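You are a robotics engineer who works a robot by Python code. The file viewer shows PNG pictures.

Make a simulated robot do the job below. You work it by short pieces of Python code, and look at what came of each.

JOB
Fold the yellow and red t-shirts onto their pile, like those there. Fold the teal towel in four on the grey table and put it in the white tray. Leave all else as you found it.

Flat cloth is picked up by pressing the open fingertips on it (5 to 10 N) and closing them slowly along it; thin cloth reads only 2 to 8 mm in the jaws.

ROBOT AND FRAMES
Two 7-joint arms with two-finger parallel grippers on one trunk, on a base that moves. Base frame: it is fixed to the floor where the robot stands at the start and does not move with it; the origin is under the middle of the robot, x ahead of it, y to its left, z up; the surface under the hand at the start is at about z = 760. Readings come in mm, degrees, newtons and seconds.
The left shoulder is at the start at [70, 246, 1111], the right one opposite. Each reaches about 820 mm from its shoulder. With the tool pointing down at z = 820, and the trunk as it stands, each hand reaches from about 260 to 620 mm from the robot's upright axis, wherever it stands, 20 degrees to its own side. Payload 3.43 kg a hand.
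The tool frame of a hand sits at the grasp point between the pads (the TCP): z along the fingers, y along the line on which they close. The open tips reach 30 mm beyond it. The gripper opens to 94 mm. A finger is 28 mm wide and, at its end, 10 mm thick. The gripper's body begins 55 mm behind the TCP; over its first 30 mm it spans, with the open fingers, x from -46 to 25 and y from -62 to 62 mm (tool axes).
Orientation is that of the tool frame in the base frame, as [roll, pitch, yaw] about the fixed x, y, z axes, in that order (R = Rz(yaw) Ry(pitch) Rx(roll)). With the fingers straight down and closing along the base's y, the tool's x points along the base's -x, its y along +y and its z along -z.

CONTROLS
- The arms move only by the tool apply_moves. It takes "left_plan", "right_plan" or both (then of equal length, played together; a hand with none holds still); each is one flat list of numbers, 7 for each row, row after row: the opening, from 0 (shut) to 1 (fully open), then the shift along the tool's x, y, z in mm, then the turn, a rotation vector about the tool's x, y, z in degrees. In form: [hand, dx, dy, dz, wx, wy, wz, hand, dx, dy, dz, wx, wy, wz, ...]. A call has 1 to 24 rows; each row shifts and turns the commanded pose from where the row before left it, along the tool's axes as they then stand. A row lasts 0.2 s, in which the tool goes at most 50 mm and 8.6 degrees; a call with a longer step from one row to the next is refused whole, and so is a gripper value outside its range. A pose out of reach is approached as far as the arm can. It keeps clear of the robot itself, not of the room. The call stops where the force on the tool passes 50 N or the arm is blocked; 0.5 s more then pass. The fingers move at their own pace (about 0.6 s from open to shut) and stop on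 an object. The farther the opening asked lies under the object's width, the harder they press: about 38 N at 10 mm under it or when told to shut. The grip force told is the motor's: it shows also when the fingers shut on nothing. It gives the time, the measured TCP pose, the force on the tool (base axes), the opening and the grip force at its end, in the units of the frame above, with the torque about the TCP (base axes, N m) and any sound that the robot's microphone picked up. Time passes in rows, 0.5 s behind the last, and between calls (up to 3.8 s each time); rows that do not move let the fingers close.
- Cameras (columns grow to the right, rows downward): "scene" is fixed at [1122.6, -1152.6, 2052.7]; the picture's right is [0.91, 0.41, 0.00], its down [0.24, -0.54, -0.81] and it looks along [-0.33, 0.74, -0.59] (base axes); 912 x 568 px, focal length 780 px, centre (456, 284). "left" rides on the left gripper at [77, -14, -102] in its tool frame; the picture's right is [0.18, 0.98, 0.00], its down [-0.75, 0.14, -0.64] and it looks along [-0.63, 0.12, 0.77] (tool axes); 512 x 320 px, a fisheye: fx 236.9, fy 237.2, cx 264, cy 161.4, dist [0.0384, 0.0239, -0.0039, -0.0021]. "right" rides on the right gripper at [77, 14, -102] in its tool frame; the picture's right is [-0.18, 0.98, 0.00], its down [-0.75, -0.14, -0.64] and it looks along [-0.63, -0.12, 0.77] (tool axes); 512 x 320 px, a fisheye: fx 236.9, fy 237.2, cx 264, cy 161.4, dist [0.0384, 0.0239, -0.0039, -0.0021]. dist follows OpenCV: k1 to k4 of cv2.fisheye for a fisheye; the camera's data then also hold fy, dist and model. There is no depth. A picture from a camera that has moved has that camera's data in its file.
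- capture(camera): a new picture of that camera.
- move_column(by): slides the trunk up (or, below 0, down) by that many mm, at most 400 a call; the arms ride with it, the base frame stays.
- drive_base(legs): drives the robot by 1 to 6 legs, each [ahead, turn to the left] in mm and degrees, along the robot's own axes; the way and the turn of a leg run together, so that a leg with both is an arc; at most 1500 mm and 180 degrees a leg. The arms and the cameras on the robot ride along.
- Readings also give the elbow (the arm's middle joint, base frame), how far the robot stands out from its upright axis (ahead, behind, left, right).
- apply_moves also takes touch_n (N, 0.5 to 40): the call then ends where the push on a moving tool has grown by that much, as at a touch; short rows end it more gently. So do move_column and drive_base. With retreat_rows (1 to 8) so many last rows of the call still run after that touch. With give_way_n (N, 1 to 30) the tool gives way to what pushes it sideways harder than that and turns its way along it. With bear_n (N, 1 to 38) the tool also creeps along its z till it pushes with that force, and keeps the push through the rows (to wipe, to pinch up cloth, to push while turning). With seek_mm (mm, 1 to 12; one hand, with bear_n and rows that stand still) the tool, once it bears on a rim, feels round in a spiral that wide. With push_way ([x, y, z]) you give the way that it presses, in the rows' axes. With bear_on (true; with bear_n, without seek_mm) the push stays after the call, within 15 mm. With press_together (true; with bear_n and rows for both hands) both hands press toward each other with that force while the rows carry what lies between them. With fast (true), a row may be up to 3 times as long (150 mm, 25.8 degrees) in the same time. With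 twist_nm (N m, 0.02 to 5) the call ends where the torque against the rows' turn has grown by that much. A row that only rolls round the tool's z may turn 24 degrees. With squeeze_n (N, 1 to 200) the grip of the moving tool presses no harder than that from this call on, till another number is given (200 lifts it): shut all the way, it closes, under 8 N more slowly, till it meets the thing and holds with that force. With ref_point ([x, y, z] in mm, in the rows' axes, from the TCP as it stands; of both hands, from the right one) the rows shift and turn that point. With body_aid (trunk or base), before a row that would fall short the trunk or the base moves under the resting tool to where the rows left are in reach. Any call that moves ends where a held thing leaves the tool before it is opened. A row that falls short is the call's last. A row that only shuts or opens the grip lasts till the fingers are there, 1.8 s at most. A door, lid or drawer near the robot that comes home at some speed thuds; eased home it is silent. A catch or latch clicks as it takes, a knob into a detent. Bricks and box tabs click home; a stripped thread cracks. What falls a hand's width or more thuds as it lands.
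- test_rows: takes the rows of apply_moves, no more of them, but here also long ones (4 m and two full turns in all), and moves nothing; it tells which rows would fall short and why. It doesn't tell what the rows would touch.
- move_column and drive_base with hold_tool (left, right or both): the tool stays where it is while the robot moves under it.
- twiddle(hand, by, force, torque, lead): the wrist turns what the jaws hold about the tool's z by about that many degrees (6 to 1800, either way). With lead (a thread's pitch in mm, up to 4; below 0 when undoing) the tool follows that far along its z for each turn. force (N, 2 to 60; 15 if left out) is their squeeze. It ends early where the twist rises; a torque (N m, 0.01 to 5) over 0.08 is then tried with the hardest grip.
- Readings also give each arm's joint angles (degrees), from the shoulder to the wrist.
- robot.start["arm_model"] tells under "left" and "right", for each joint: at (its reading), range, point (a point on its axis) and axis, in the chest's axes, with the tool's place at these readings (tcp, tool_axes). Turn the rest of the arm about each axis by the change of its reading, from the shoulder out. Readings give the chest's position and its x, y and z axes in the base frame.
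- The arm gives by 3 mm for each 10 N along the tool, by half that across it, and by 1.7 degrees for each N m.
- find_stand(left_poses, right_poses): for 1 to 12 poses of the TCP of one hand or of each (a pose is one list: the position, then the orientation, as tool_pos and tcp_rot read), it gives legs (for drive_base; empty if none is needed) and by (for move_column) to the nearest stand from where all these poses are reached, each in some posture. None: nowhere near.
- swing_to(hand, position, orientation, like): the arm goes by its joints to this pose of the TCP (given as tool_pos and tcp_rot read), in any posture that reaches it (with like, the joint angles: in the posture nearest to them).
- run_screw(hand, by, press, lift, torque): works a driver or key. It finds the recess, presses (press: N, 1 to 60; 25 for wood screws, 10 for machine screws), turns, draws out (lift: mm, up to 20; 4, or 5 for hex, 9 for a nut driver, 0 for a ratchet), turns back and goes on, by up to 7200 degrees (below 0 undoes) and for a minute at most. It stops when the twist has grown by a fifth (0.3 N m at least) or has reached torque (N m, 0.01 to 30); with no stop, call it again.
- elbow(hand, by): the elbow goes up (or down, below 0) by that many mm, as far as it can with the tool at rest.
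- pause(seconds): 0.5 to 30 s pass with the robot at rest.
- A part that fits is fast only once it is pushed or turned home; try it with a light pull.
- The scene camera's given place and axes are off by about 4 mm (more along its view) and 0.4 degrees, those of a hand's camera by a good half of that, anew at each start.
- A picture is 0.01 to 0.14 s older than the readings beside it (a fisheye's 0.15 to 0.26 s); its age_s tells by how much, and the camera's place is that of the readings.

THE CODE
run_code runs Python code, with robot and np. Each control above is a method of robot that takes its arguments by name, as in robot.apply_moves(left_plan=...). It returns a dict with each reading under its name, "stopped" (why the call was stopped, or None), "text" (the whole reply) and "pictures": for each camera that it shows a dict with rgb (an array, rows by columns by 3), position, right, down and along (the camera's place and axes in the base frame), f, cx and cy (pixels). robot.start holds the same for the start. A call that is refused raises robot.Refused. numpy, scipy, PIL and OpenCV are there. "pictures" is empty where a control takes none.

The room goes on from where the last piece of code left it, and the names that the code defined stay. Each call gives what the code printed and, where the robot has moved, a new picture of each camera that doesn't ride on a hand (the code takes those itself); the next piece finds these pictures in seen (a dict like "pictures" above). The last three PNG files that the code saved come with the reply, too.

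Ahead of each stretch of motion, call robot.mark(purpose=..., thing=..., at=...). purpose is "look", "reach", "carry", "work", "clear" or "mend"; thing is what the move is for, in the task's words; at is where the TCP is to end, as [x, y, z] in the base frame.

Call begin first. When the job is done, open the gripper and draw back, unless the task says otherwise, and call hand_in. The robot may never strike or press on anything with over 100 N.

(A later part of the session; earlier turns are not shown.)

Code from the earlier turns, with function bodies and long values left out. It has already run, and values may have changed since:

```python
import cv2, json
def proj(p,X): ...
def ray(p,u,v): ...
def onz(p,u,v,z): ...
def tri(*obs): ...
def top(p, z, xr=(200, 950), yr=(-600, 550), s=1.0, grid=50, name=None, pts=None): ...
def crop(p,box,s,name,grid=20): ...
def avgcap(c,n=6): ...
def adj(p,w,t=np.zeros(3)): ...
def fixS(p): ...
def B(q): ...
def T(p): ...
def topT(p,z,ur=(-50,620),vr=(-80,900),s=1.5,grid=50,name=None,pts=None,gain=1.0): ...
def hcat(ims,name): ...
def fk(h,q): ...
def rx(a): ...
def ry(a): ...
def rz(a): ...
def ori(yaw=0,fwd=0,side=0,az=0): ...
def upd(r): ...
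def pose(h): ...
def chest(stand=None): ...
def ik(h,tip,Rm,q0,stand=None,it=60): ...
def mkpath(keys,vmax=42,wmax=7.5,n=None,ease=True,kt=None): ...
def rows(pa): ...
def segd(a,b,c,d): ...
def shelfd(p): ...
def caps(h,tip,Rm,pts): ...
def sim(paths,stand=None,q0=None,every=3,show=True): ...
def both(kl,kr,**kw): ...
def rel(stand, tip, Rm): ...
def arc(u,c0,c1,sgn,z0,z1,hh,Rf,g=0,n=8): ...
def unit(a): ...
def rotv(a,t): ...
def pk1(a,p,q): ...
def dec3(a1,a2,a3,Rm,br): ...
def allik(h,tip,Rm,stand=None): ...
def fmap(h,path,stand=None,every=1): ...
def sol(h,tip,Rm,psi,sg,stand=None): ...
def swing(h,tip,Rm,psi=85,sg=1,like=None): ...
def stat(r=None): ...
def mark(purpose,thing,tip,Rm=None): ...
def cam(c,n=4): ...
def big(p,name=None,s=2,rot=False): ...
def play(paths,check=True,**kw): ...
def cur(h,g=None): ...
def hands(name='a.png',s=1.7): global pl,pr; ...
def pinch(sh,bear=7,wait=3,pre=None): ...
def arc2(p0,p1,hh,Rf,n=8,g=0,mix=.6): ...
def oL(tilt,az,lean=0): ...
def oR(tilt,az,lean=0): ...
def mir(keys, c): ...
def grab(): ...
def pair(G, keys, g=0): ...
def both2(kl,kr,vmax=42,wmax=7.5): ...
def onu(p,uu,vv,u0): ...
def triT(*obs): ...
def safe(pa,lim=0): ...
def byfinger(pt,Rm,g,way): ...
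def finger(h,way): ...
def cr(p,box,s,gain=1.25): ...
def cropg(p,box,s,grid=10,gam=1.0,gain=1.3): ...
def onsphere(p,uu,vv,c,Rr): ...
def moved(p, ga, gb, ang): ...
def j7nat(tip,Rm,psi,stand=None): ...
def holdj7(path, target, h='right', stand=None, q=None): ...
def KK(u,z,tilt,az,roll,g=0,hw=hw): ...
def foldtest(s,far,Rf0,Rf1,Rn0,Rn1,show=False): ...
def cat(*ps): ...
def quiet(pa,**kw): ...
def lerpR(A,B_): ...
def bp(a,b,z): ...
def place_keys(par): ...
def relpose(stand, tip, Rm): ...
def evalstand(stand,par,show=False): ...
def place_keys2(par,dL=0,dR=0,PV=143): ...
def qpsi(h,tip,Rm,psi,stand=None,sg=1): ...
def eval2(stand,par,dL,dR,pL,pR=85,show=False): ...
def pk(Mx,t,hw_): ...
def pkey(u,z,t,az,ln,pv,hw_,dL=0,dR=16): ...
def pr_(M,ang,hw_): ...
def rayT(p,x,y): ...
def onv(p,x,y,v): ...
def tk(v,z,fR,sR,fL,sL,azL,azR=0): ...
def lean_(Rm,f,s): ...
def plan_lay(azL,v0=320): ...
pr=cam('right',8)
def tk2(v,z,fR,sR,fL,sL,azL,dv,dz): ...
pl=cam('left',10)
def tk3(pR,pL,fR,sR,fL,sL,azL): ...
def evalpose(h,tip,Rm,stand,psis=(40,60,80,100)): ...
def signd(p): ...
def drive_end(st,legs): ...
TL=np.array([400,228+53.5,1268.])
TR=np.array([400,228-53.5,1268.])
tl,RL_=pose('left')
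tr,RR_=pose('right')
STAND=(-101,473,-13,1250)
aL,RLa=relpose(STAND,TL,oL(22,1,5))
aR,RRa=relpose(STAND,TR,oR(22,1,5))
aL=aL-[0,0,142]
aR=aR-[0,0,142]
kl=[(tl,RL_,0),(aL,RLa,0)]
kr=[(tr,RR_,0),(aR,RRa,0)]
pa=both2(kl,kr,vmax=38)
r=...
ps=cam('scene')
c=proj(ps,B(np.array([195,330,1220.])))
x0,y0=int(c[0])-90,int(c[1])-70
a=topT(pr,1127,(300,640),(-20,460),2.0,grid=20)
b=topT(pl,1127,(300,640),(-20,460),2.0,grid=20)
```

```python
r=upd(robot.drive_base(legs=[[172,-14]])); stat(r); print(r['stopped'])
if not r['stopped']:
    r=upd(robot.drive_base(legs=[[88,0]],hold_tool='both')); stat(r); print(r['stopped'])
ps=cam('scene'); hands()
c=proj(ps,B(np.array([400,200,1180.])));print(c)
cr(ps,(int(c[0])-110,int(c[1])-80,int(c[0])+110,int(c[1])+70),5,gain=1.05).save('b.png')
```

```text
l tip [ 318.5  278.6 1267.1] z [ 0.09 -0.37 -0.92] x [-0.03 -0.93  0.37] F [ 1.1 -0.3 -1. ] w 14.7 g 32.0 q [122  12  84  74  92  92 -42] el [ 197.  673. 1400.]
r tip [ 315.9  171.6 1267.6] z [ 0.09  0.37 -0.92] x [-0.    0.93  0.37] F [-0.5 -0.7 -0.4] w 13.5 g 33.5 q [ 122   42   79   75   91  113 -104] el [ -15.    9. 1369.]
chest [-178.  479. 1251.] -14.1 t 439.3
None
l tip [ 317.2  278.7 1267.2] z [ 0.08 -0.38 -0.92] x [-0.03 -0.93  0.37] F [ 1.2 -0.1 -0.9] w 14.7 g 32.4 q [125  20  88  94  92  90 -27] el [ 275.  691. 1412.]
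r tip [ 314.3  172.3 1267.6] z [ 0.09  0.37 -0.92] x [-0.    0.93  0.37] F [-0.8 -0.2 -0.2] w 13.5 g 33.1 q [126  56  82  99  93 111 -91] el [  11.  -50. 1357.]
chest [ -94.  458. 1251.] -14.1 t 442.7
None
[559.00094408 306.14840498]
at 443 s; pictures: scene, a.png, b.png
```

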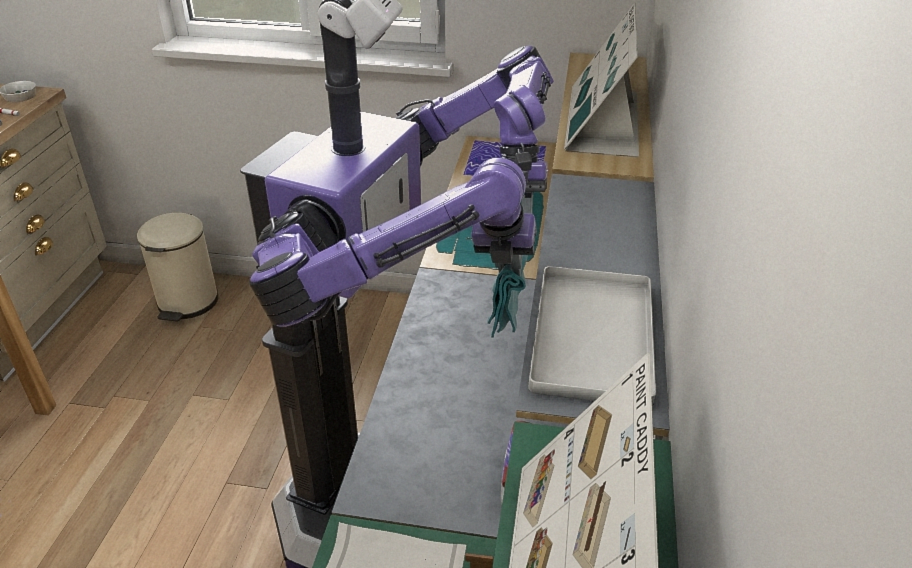

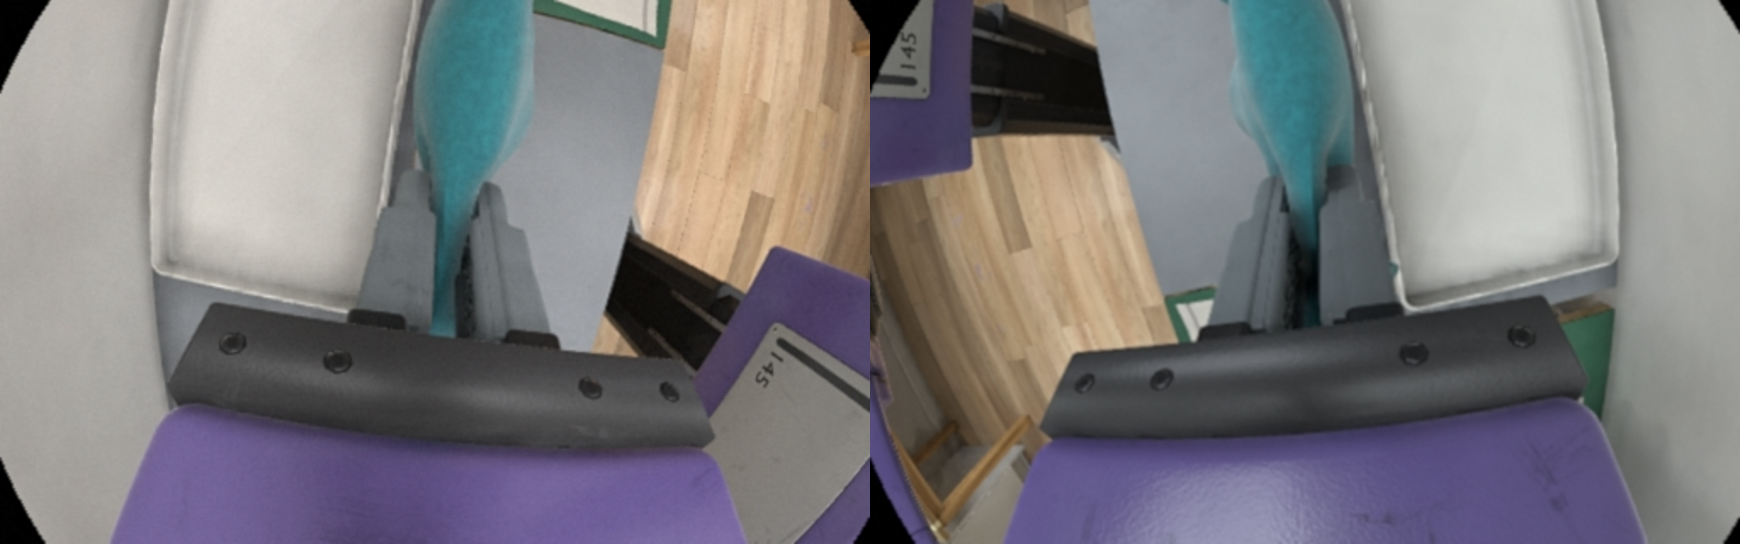

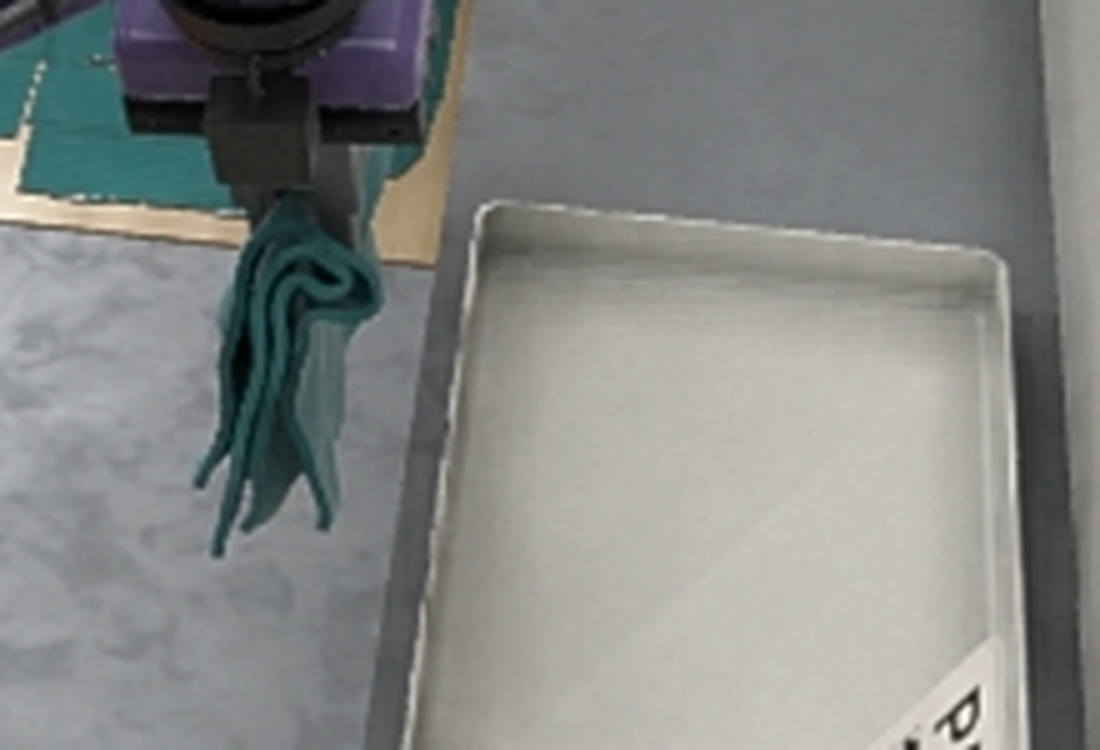

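```python
tl,RL_=pose('left'); tr,RR_=pose('right')
kp=[(333,1208,5),(380,1184,6),(432,1155,6),(476,1133,5),(495,1126,4)]
kl=[(tl,RL_,0)]+[(np.array([u,277.3,z]),oL(22,1,l),0) for u,z,l in kp]
kr=[(tr,RR_,0)]+[(np.array([u+1,170.8,z]),oR(22,1,l),0) for u,z,l in kp]
pa=both2(kl,kr,vmax=20)
print(len(pa['left'])); q=sim(pa)
t=robot.test_rows(left_plan=rows(pa['left']),right_plan=rows(pa['right']))['text']; print(t)
if t.startswith('every'):
    mark('carry','teal towel',kl[-1][0],kl[-1][1])
    r=play(pa)
    ps=cam('scene'); hands()
    cr(ps,(int(c[0])-70,int(c[1])-50,int(c[0])+110,int(c[1])+100),6,gain=1.05).save('b.png')
```

```text
15
 0 l e0 q[125  20  88  94  92  90 -27] el[ 276  691 1412] sh166 | r e0 q[125  55  82  99  93 111 -91] el[  11  -50 1357] sh167 | arms 19
 3 l e0 q[121  21  86  98  90  84 -23] el[ 287  694 1394] sh121 | r e0 q[121  57  81 101  93 105 -90] el[  14  -55 1341] sh121 | arms 19
 6 l e0 q[117  21  83  94  88  81 -26] el[ 296  691 1376] sh86 | r e0 q[116  51  80  94  92 100 -92] el[  44  -44 1334] sh86 | arms 19
 9 l e0 q[113  19  80  86  87  79 -34] el[ 305  682 1356] sh57 | r e0 q[111  43  79  82  93  97 -96] el[  84  -21 1328] sh57 | arms 19
12 l e0 q[108  16  79  74  89  79 -43] el[ 312  664 1333] sh30 | r e0 q[ 106   32   77   64   94   97 -103] el[ 128   17 1316] sh30 | arms 19
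14 l e0 q[106  14  78  67  90  80 -48] el[ 313  652 1325] sh22 | r e0 q[ 104   26   77   54   94  100 -108] el[ 148   42 1311] sh22 | arms 19
{'err': 0, 'shelf': 22, 'arms': 19, 'table': 413}
every row is in reach
l tip [ 494.6  277.3 1126.3] z [ 0.07 -0.37 -0.93] x [-0.01 -0.93  0.37] F [ 0.  -0.2  0.2] w 14.7 g 32.3 q [106  14  79  66  90  80 -48] el [ 313.  651. 1324.]
r tip [ 495.2  171.4 1126.6] z [ 0.08  0.38 -0.92] x [-0.01  0.93  0.38] F [-0.9 -0.4  2. ] w 13.5 g 33.4 q [ 104   26   76   55   95   99 -108] el [ 146.   39. 1312.]
chest [ -95.  459. 1251.] -14.1 t 446.1
at 446 s; pictures: scene, a.png, b.png
```

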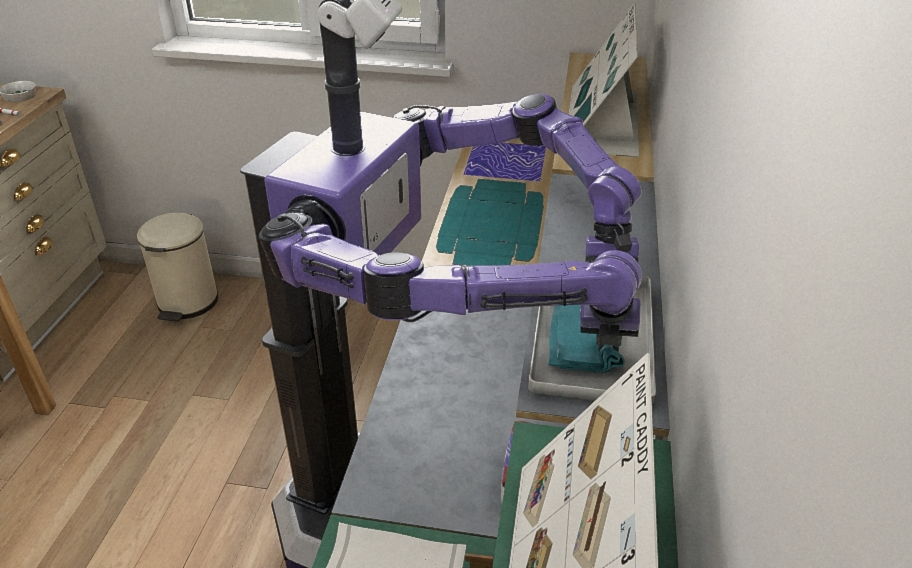

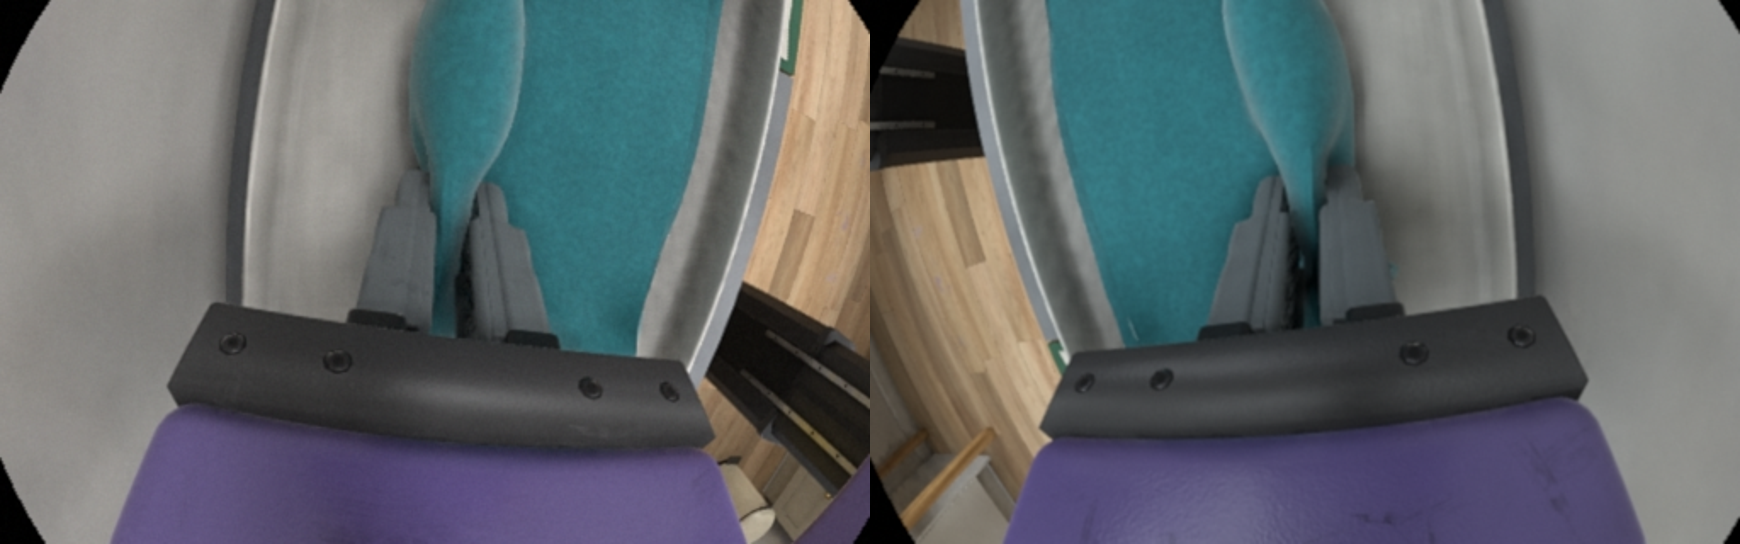

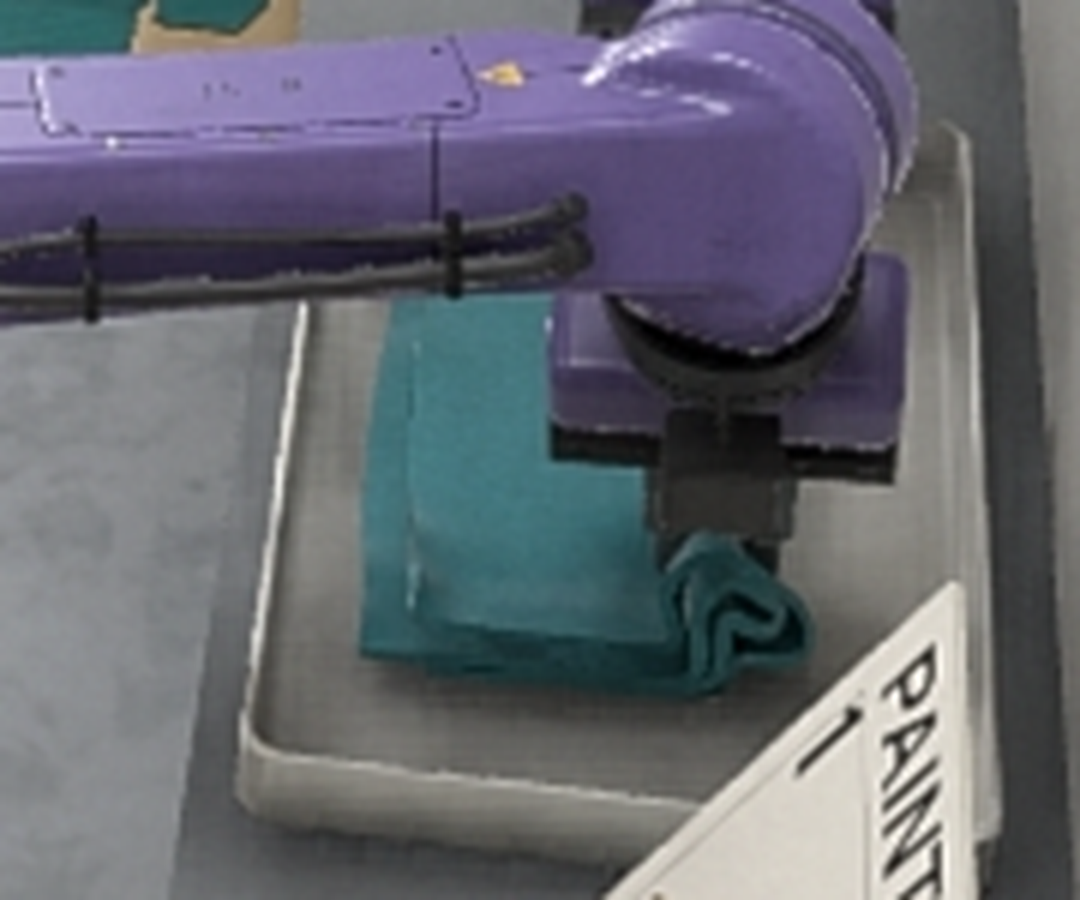

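```python
tl,RL_=pose('left'); tr,RR_=pose('right')
ks=[(495,1122.5,3,None),(498,1121.5,2,24),(502,1121,1,35),(505.5,1121,0,46),(509,1121,0,57),(509,1121,0,57)]
pa={'left':[(tl,RL_,0)],'right':[(tr,RR_,0)]}
for u,z,l,g in ks:
    pa['left'].append((np.array([u,277.3,z]),oL(22,1,l),g or 0)); pa['right'].append((np.array([u+.7,171.2,z]),oR(22,1,l),g or 0))
print(quiet(pa)[0])
mark('clear','teal towel',pa['left'][-1][0],pa['left'][-1][1])
r=play(pa)
ps=cam('scene'); hands()
cr(ps,(int(c[0])-70,int(c[1])-50,int(c[0])+110,int(c[1])+100),6,gain=1.05).save('b.png')
```

```text
{'err': 0, 'shelf': 17, 'arms': 18, 'table': 409}
l tip [ 508.1  277.6 1121.7] z [ 0.   -0.37 -0.93] x [ 0.02 -0.93  0.37] F [-0.1  0.4  1.3] w 56.7 g 0.8 q [104  10  79  57  93  85 -56] el [ 313.  634. 1315.]
r tip [ 509.4  171.1 1121.1] z [-0.    0.37 -0.93] x [0.02 0.93 0.37] F [-1.8 -0.9  2.9] w 57.3 g 0.8 q [ 102   15   73   36   95  110 -119] el [ 176.   88. 1304.]
chest [ -95.  458. 1251.] -14.1 t 447.7
at 448 s; pictures: scene, a.png, b.png
```

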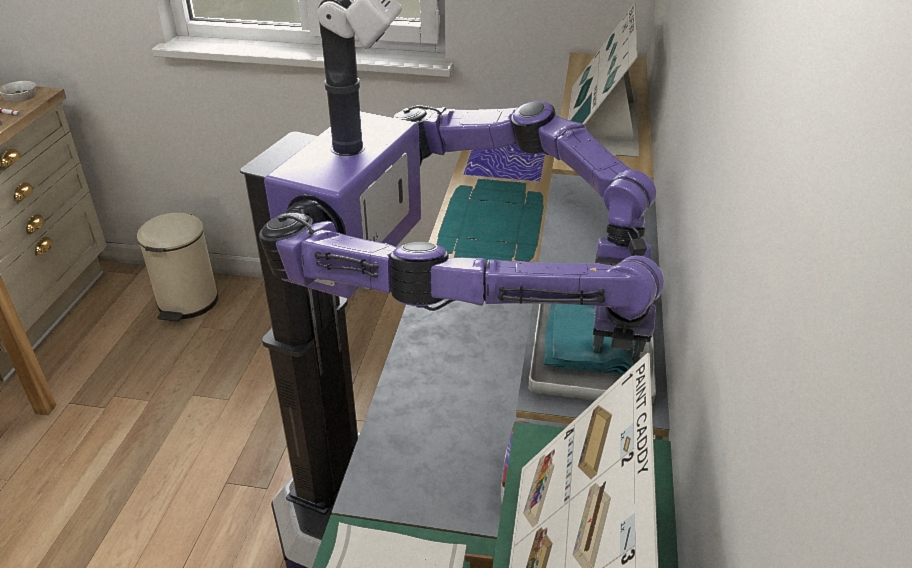

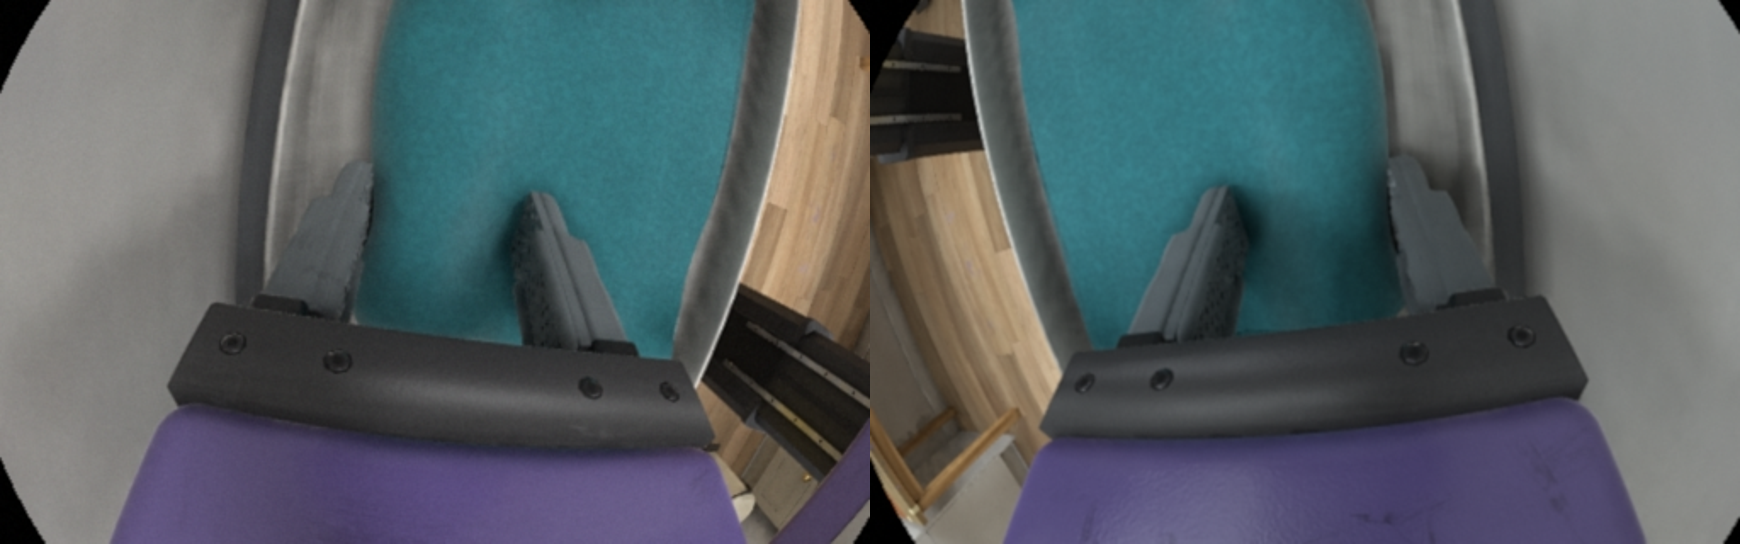

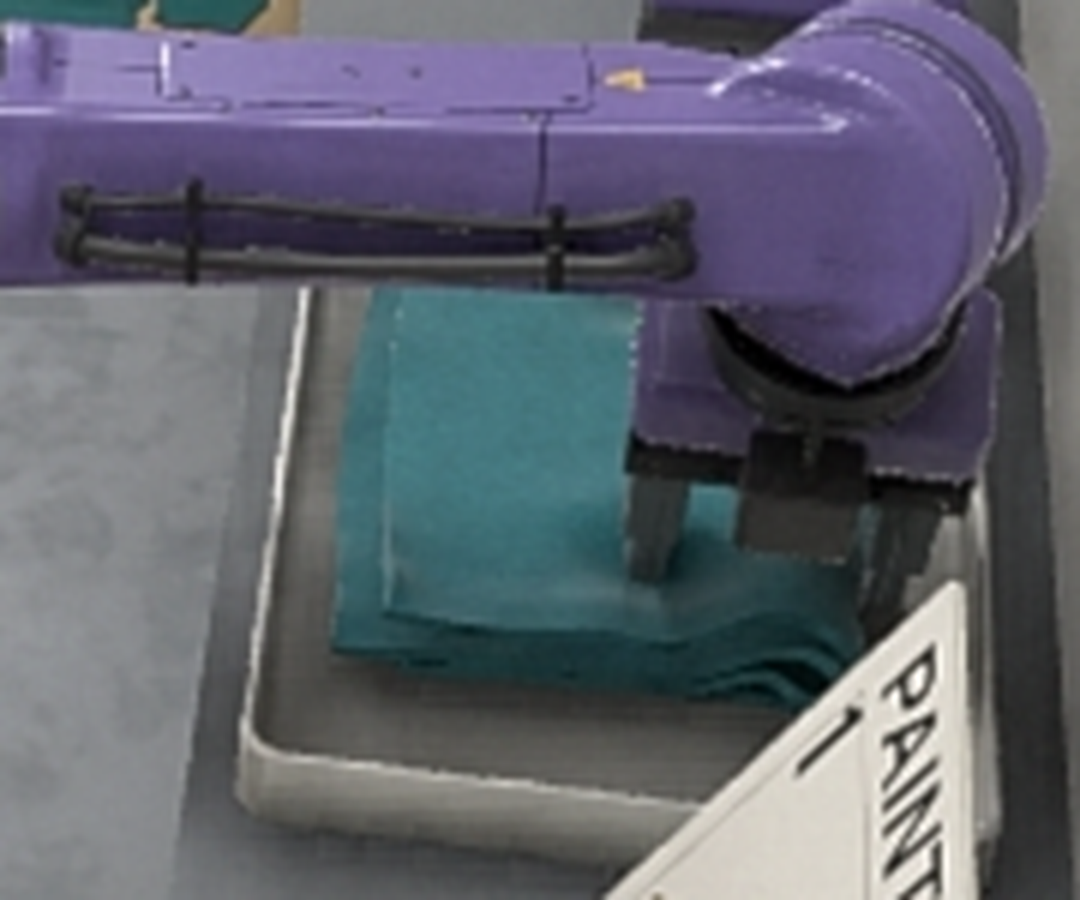

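```python
tl,RL_=pose('left'); tr,RR_=pose('right')
kp=[(509.5,0,1145,1,62),(490,8,1190,5,72),(400,35,1250,12,82)]
kl=[(tl,RL_,57)]+[(np.array([u,277.6+dv,z]),oL(22,1,l),g) for u,dv,z,l,g in kp]
kr=[(tr,RR_,57)]+[(np.array([u+1,171.1-dv,z]),oR(22,1,l),g) for u,dv,z,l,g in kp]
pa=both2(kl,kr,vmax=30)
print(len(pa['left']),quiet(pa)[0])
t=robot.test_rows(left_plan=rows(pa['left']),right_plan=rows(pa['right']))['text']; print(t)
if t.startswith('every'):
    mark('clear','teal towel',kl[-1][0],kl[-1][1])
    r=play(pa)
    ps=cam('scene'); hands()
    cr(ps,(int(c[0])-70,int(c[1])-50,int(c[0])+110,int(c[1])+100),6,gain=1.05).save('b.png')
```

```text
9 {'err': 0, 'shelf': 17, 'arms': 19, 'table': 409}
every row is in reach
l tip [ 401.3  312.3 1248.6] z [ 0.2  -0.37 -0.91] x [-0.06 -0.93  0.37] F [ 1.  -0.6 -0.5] w 81.9 g 0.1 q [123  25  83  93  87  86 -34] el [ 281.  718. 1399.]
r tip [ 401.8  136.4 1248.9] z [ 0.2   0.37 -0.91] x [-0.06  0.93  0.36] F [-0.6 -1.1 -0.1] w 82.2 g 0.1 q [ 121   48   79   83   93  103 -101] el [  47.  -34. 1356.]
chest [ -94.  458. 1251.] -14.1 t 449.9
at 450 s; pictures: scene, a.png, b.png
```

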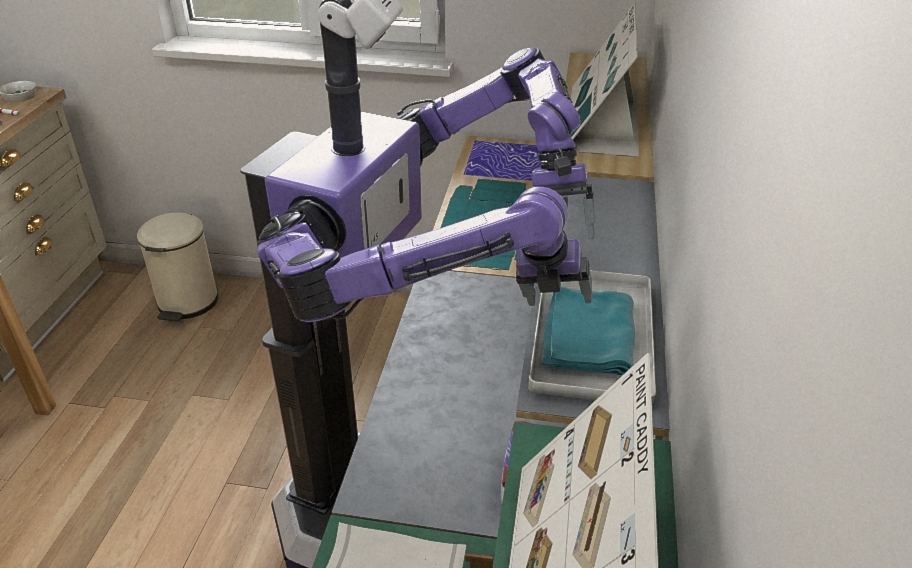

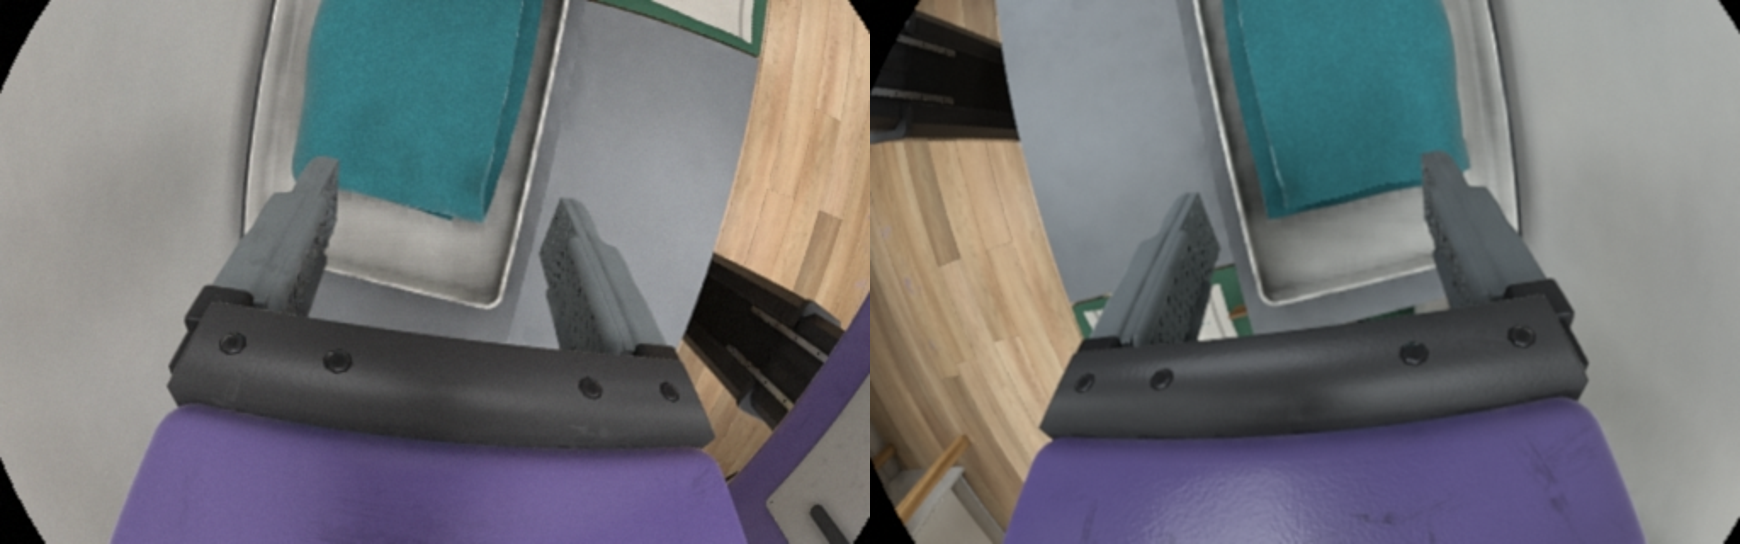

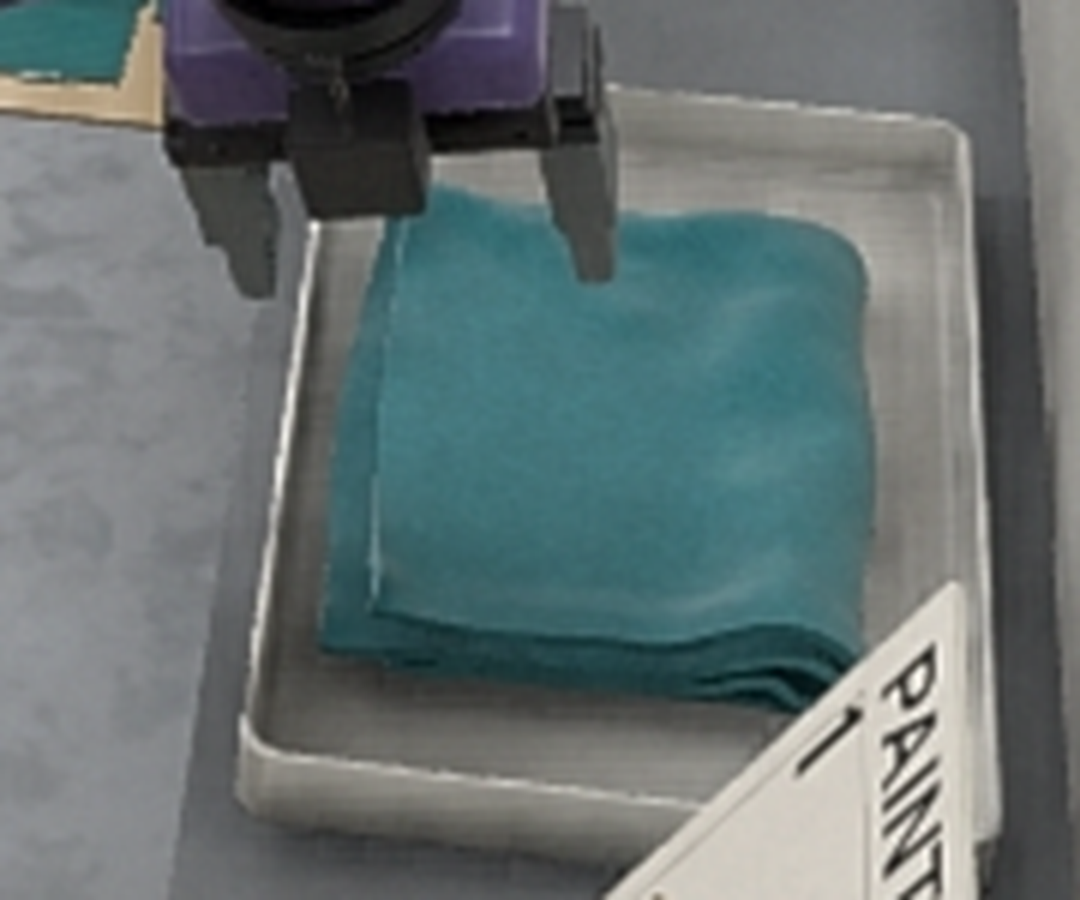

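```python
ps=cam('scene',8)
box=(538,280,648,385)
cr(ps,box,10,gain=1.3).save('s.png')
x0,y0=int(c[0])-70,int(c[1])-50
def onz(p,x,y,z):
    a,b=rayT(p,x,y); return a+(z-a[2])/(b[2]-a[2])*(b-a)
pb=onz(ps,x0+660/6,y0+698/6,1104); print('bottom edge',pb)
for nm,(x,y) in dict(top_flat=(600,637),top_arch=(770,622),bot_arch=(745,690),bot2=(700,700)).items(): print(nm,onv(ps,x0+x/6,y0+y/6,pb[1]).round(),onv(ps,x0+x/6,y0+y/6,pb[1]+8).round())
a=topT(ps,1115,(340,600),(30,420),2.0,grid=20); b=topT(pr,1115,(340,600),(30,420),2.0,grid=20); d=topT(pl,1115,(340,600),(30,420),2.0,grid=20)
hcat([a,b],'b.png'); d.save('a.png')
```

```text
Traceback (most recent call last):
  File "code168", line 2, in rayT
    a=T(np.array(onz(p,x,y,800),float)); b=T(np.array(onz(p,x,y,1000),float)); return a,b
                 ~~~^^^^^^^^^^^
  File "code205", line 7, in onz
    a,b=rayT(p,x,y); return a+(z-a[2])/(b[2]-a[2])*(b-a)
        ~~~~^^^^^^^
  File "code168", line 2, in rayT
    a=T(np.array(onz(p,x,y,800),float)); b=T(np.array(onz(p,x,y,1000),float)); return a,b
                 ~~~^^^^^^^^^^^
  File "code205", line 7, in onz
    a,b=rayT(p,x,y); return a+(z-a[2])/(b[2]-a[2])*(b-a)
        ~~~~^^^^^^^
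RecursionError: maximum recursion depth exceeded
at 450 s; pictures: s.png
```

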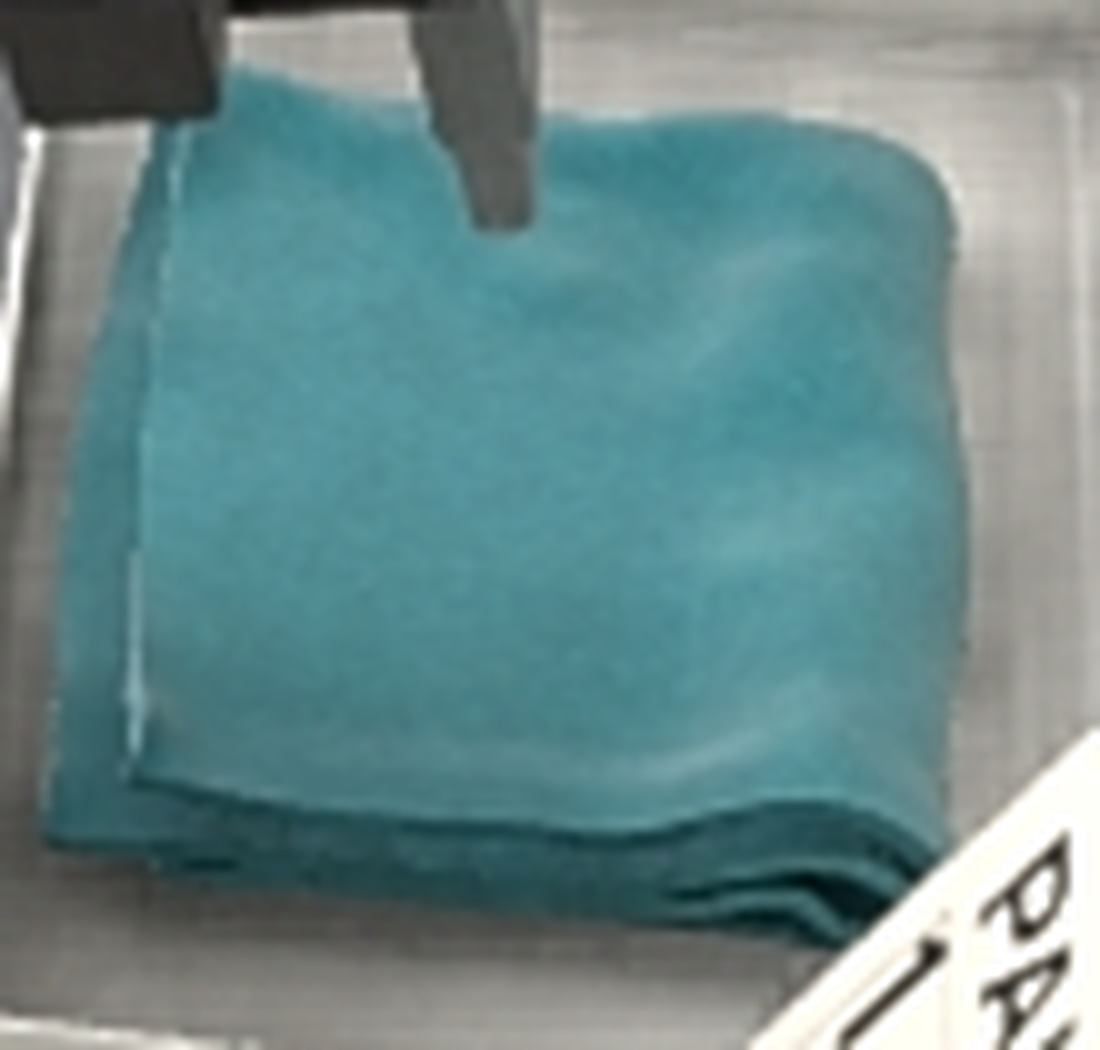

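```python
def _dir(p,x,y):
    if 'dist' in p and p.get('dist') is not None:
        K=np.array([[p['f'],0,p['cx']],[0,p.get('fy',p['f']),p['cy']],[0,0,1.]])
        a,b=cv2.fisheye.undistortPoints(np.array([[[x,y]]],float),K,np.array(p['dist'],float))[0,0]
    else: a,b=(x-p['cx'])/p['f'],(y-p['cy'])/p['f']
    return a*np.array(p['right'])+b*np.array(p['down'])+np.array(p['along'])
def onz(p,x,y,z):
    d=_dir(p,x,y); o=np.array(p['position'],float); return o+(z-o[2])/d[2]*d
for p in (ps,pr):
    uv=proj(p,B(np.array([450,200,1110.]))); print(T(onz(p,uv[0],uv[1],1110)))
pb=T(onz(ps,538+60,280+92,1104)); print('bottom edge',pb)
for nm,(x,y) in dict(top_flat=(500,825),top_arch=(800,803),bot_arch=(780,912),l2_arch=(790,880)).items(): print(nm,onv(ps,538+x/10,280+y/10,pb[1]).round(),onv(ps,538+x/10,280+y/10,pb[1]+8).round())
a=topT(ps,1115,(340,600),(30,420),2.0,grid=20); b=topT(pr,1115,(340,600),(30,420),2.0,grid=20); d=topT(pl,1115,(340,600),(30,420),2.0,grid=20)
hcat([d,b],'b.png'); a.save('a.png')
```

```text
[ 449.99775864  199.87175227 1110.        ]
[ 449.99290368  200.01603292 1110.        ]
bottom edge [ 479.26943868  122.95841377 1104.        ]
top_flat [ 460.  123. 1123.] [ 460.  131. 1116.]
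top_arch [ 510.  123. 1137.] [ 511.  131. 1129.]
bot_arch [ 510.  123. 1111.] [ 510.  131. 1104.]
l2_arch [ 510.  123. 1119.] [ 511.  131. 1111.]
at 450 s; pictures: b.png, a.png
```

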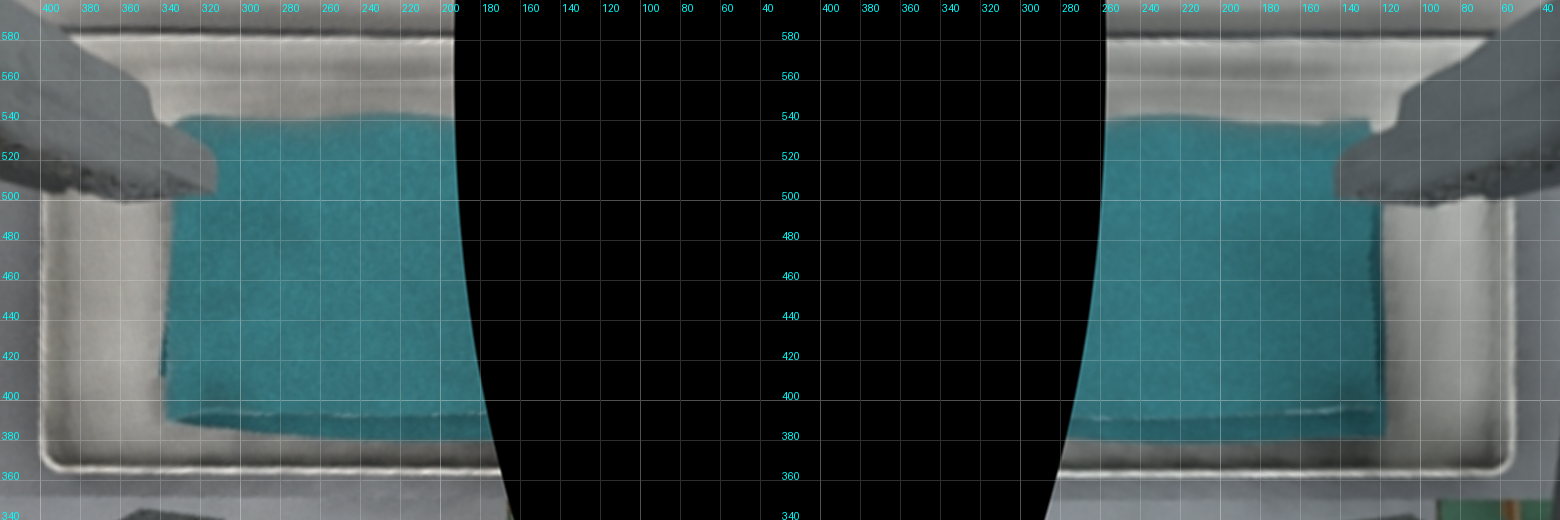

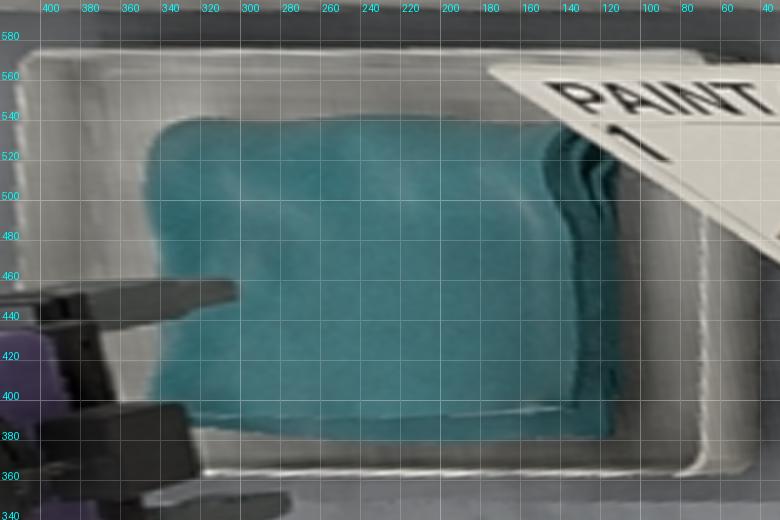

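```python
tl,RL_=pose('left'); tr,RR_=pose('right')
kl=[(tl,RL_,82),(np.array([478,302,1185.]),oL(20,1,9),30),(np.array([504,298,1138.]),oL(18,1,6),14)]
kr=[(tr,RR_,82),(np.array([478,152,1185.]),oR(20,1,9),30),(np.array([504,157,1138.]),oR(18,1,6),14)]
pa=both2(kl,kr,vmax=30)
print(len(pa['left']),quiet(pa)[0])
mark('work','teal towel',np.array([511,298,1120.]),oL(18,1,6))
r=play(pa)
if r and not r['stopped']:
    pb_={h:[cur(h,14)]+[(np.array([504+7*s,v,1138-18.5*s]),f(18,1,6),14) for s in (.3,.55,.75,.9,1)] for h,v,f in (('left',298,oL),('right',157,oR))}
    r=play(pb_,touch_n=6); print(r['stopped'])
ps=cam('scene'); hands()
cr(ps,(int(c[0])-70,int(c[1])-50,int(c[0])+110,int(c[1])+100),6,gain=1.05).save('b.png')
```

```text
8 {'err': 0, 'shelf': 34, 'arms': 32, 'table': 428}
l tip [ 503.9  297.8 1138.3] z [ 0.11 -0.31 -0.95] x [-0.02 -0.95  0.31] F [ 0.5 -0.1  0.1] w 13.8 g 0.1 q [109  14  76  66  88  84 -50] el [ 310.  655. 1338.]
r tip [ 504.   157.2 1137.9] z [ 0.1   0.31 -0.95] x [-0.02  0.95  0.31] F [-0.2 -1.1  0.9] w 14.4 g 0.1 q [ 107   24   74   52   93  100 -110] el [ 149.   48. 1323.]
chest [ -94.  458. 1251.] -14.1 t 451.8
l tip [ 510.1  298.6 1121.4] z [ 0.1  -0.31 -0.95] x [-0.01 -0.95  0.31] F [-0.1 -0.9  2.4] w 13.8 g 0.3 q [107  14  76  65  88  83 -51] el [ 313.  652. 1328.]
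r tip [ 510.2  156.7 1122.1] z [ 0.11  0.31 -0.95] x [-0.01  0.95  0.31] F [-2.  -1.3  3.8] w 14.4 g 0.1 q [ 105   23   74   50   93   98 -110] el [ 155.   52. 1314.]
chest [ -95.  459. 1251.] -14.1 t 453.3
None
at 453 s; pictures: scene, a.png, b.png
```

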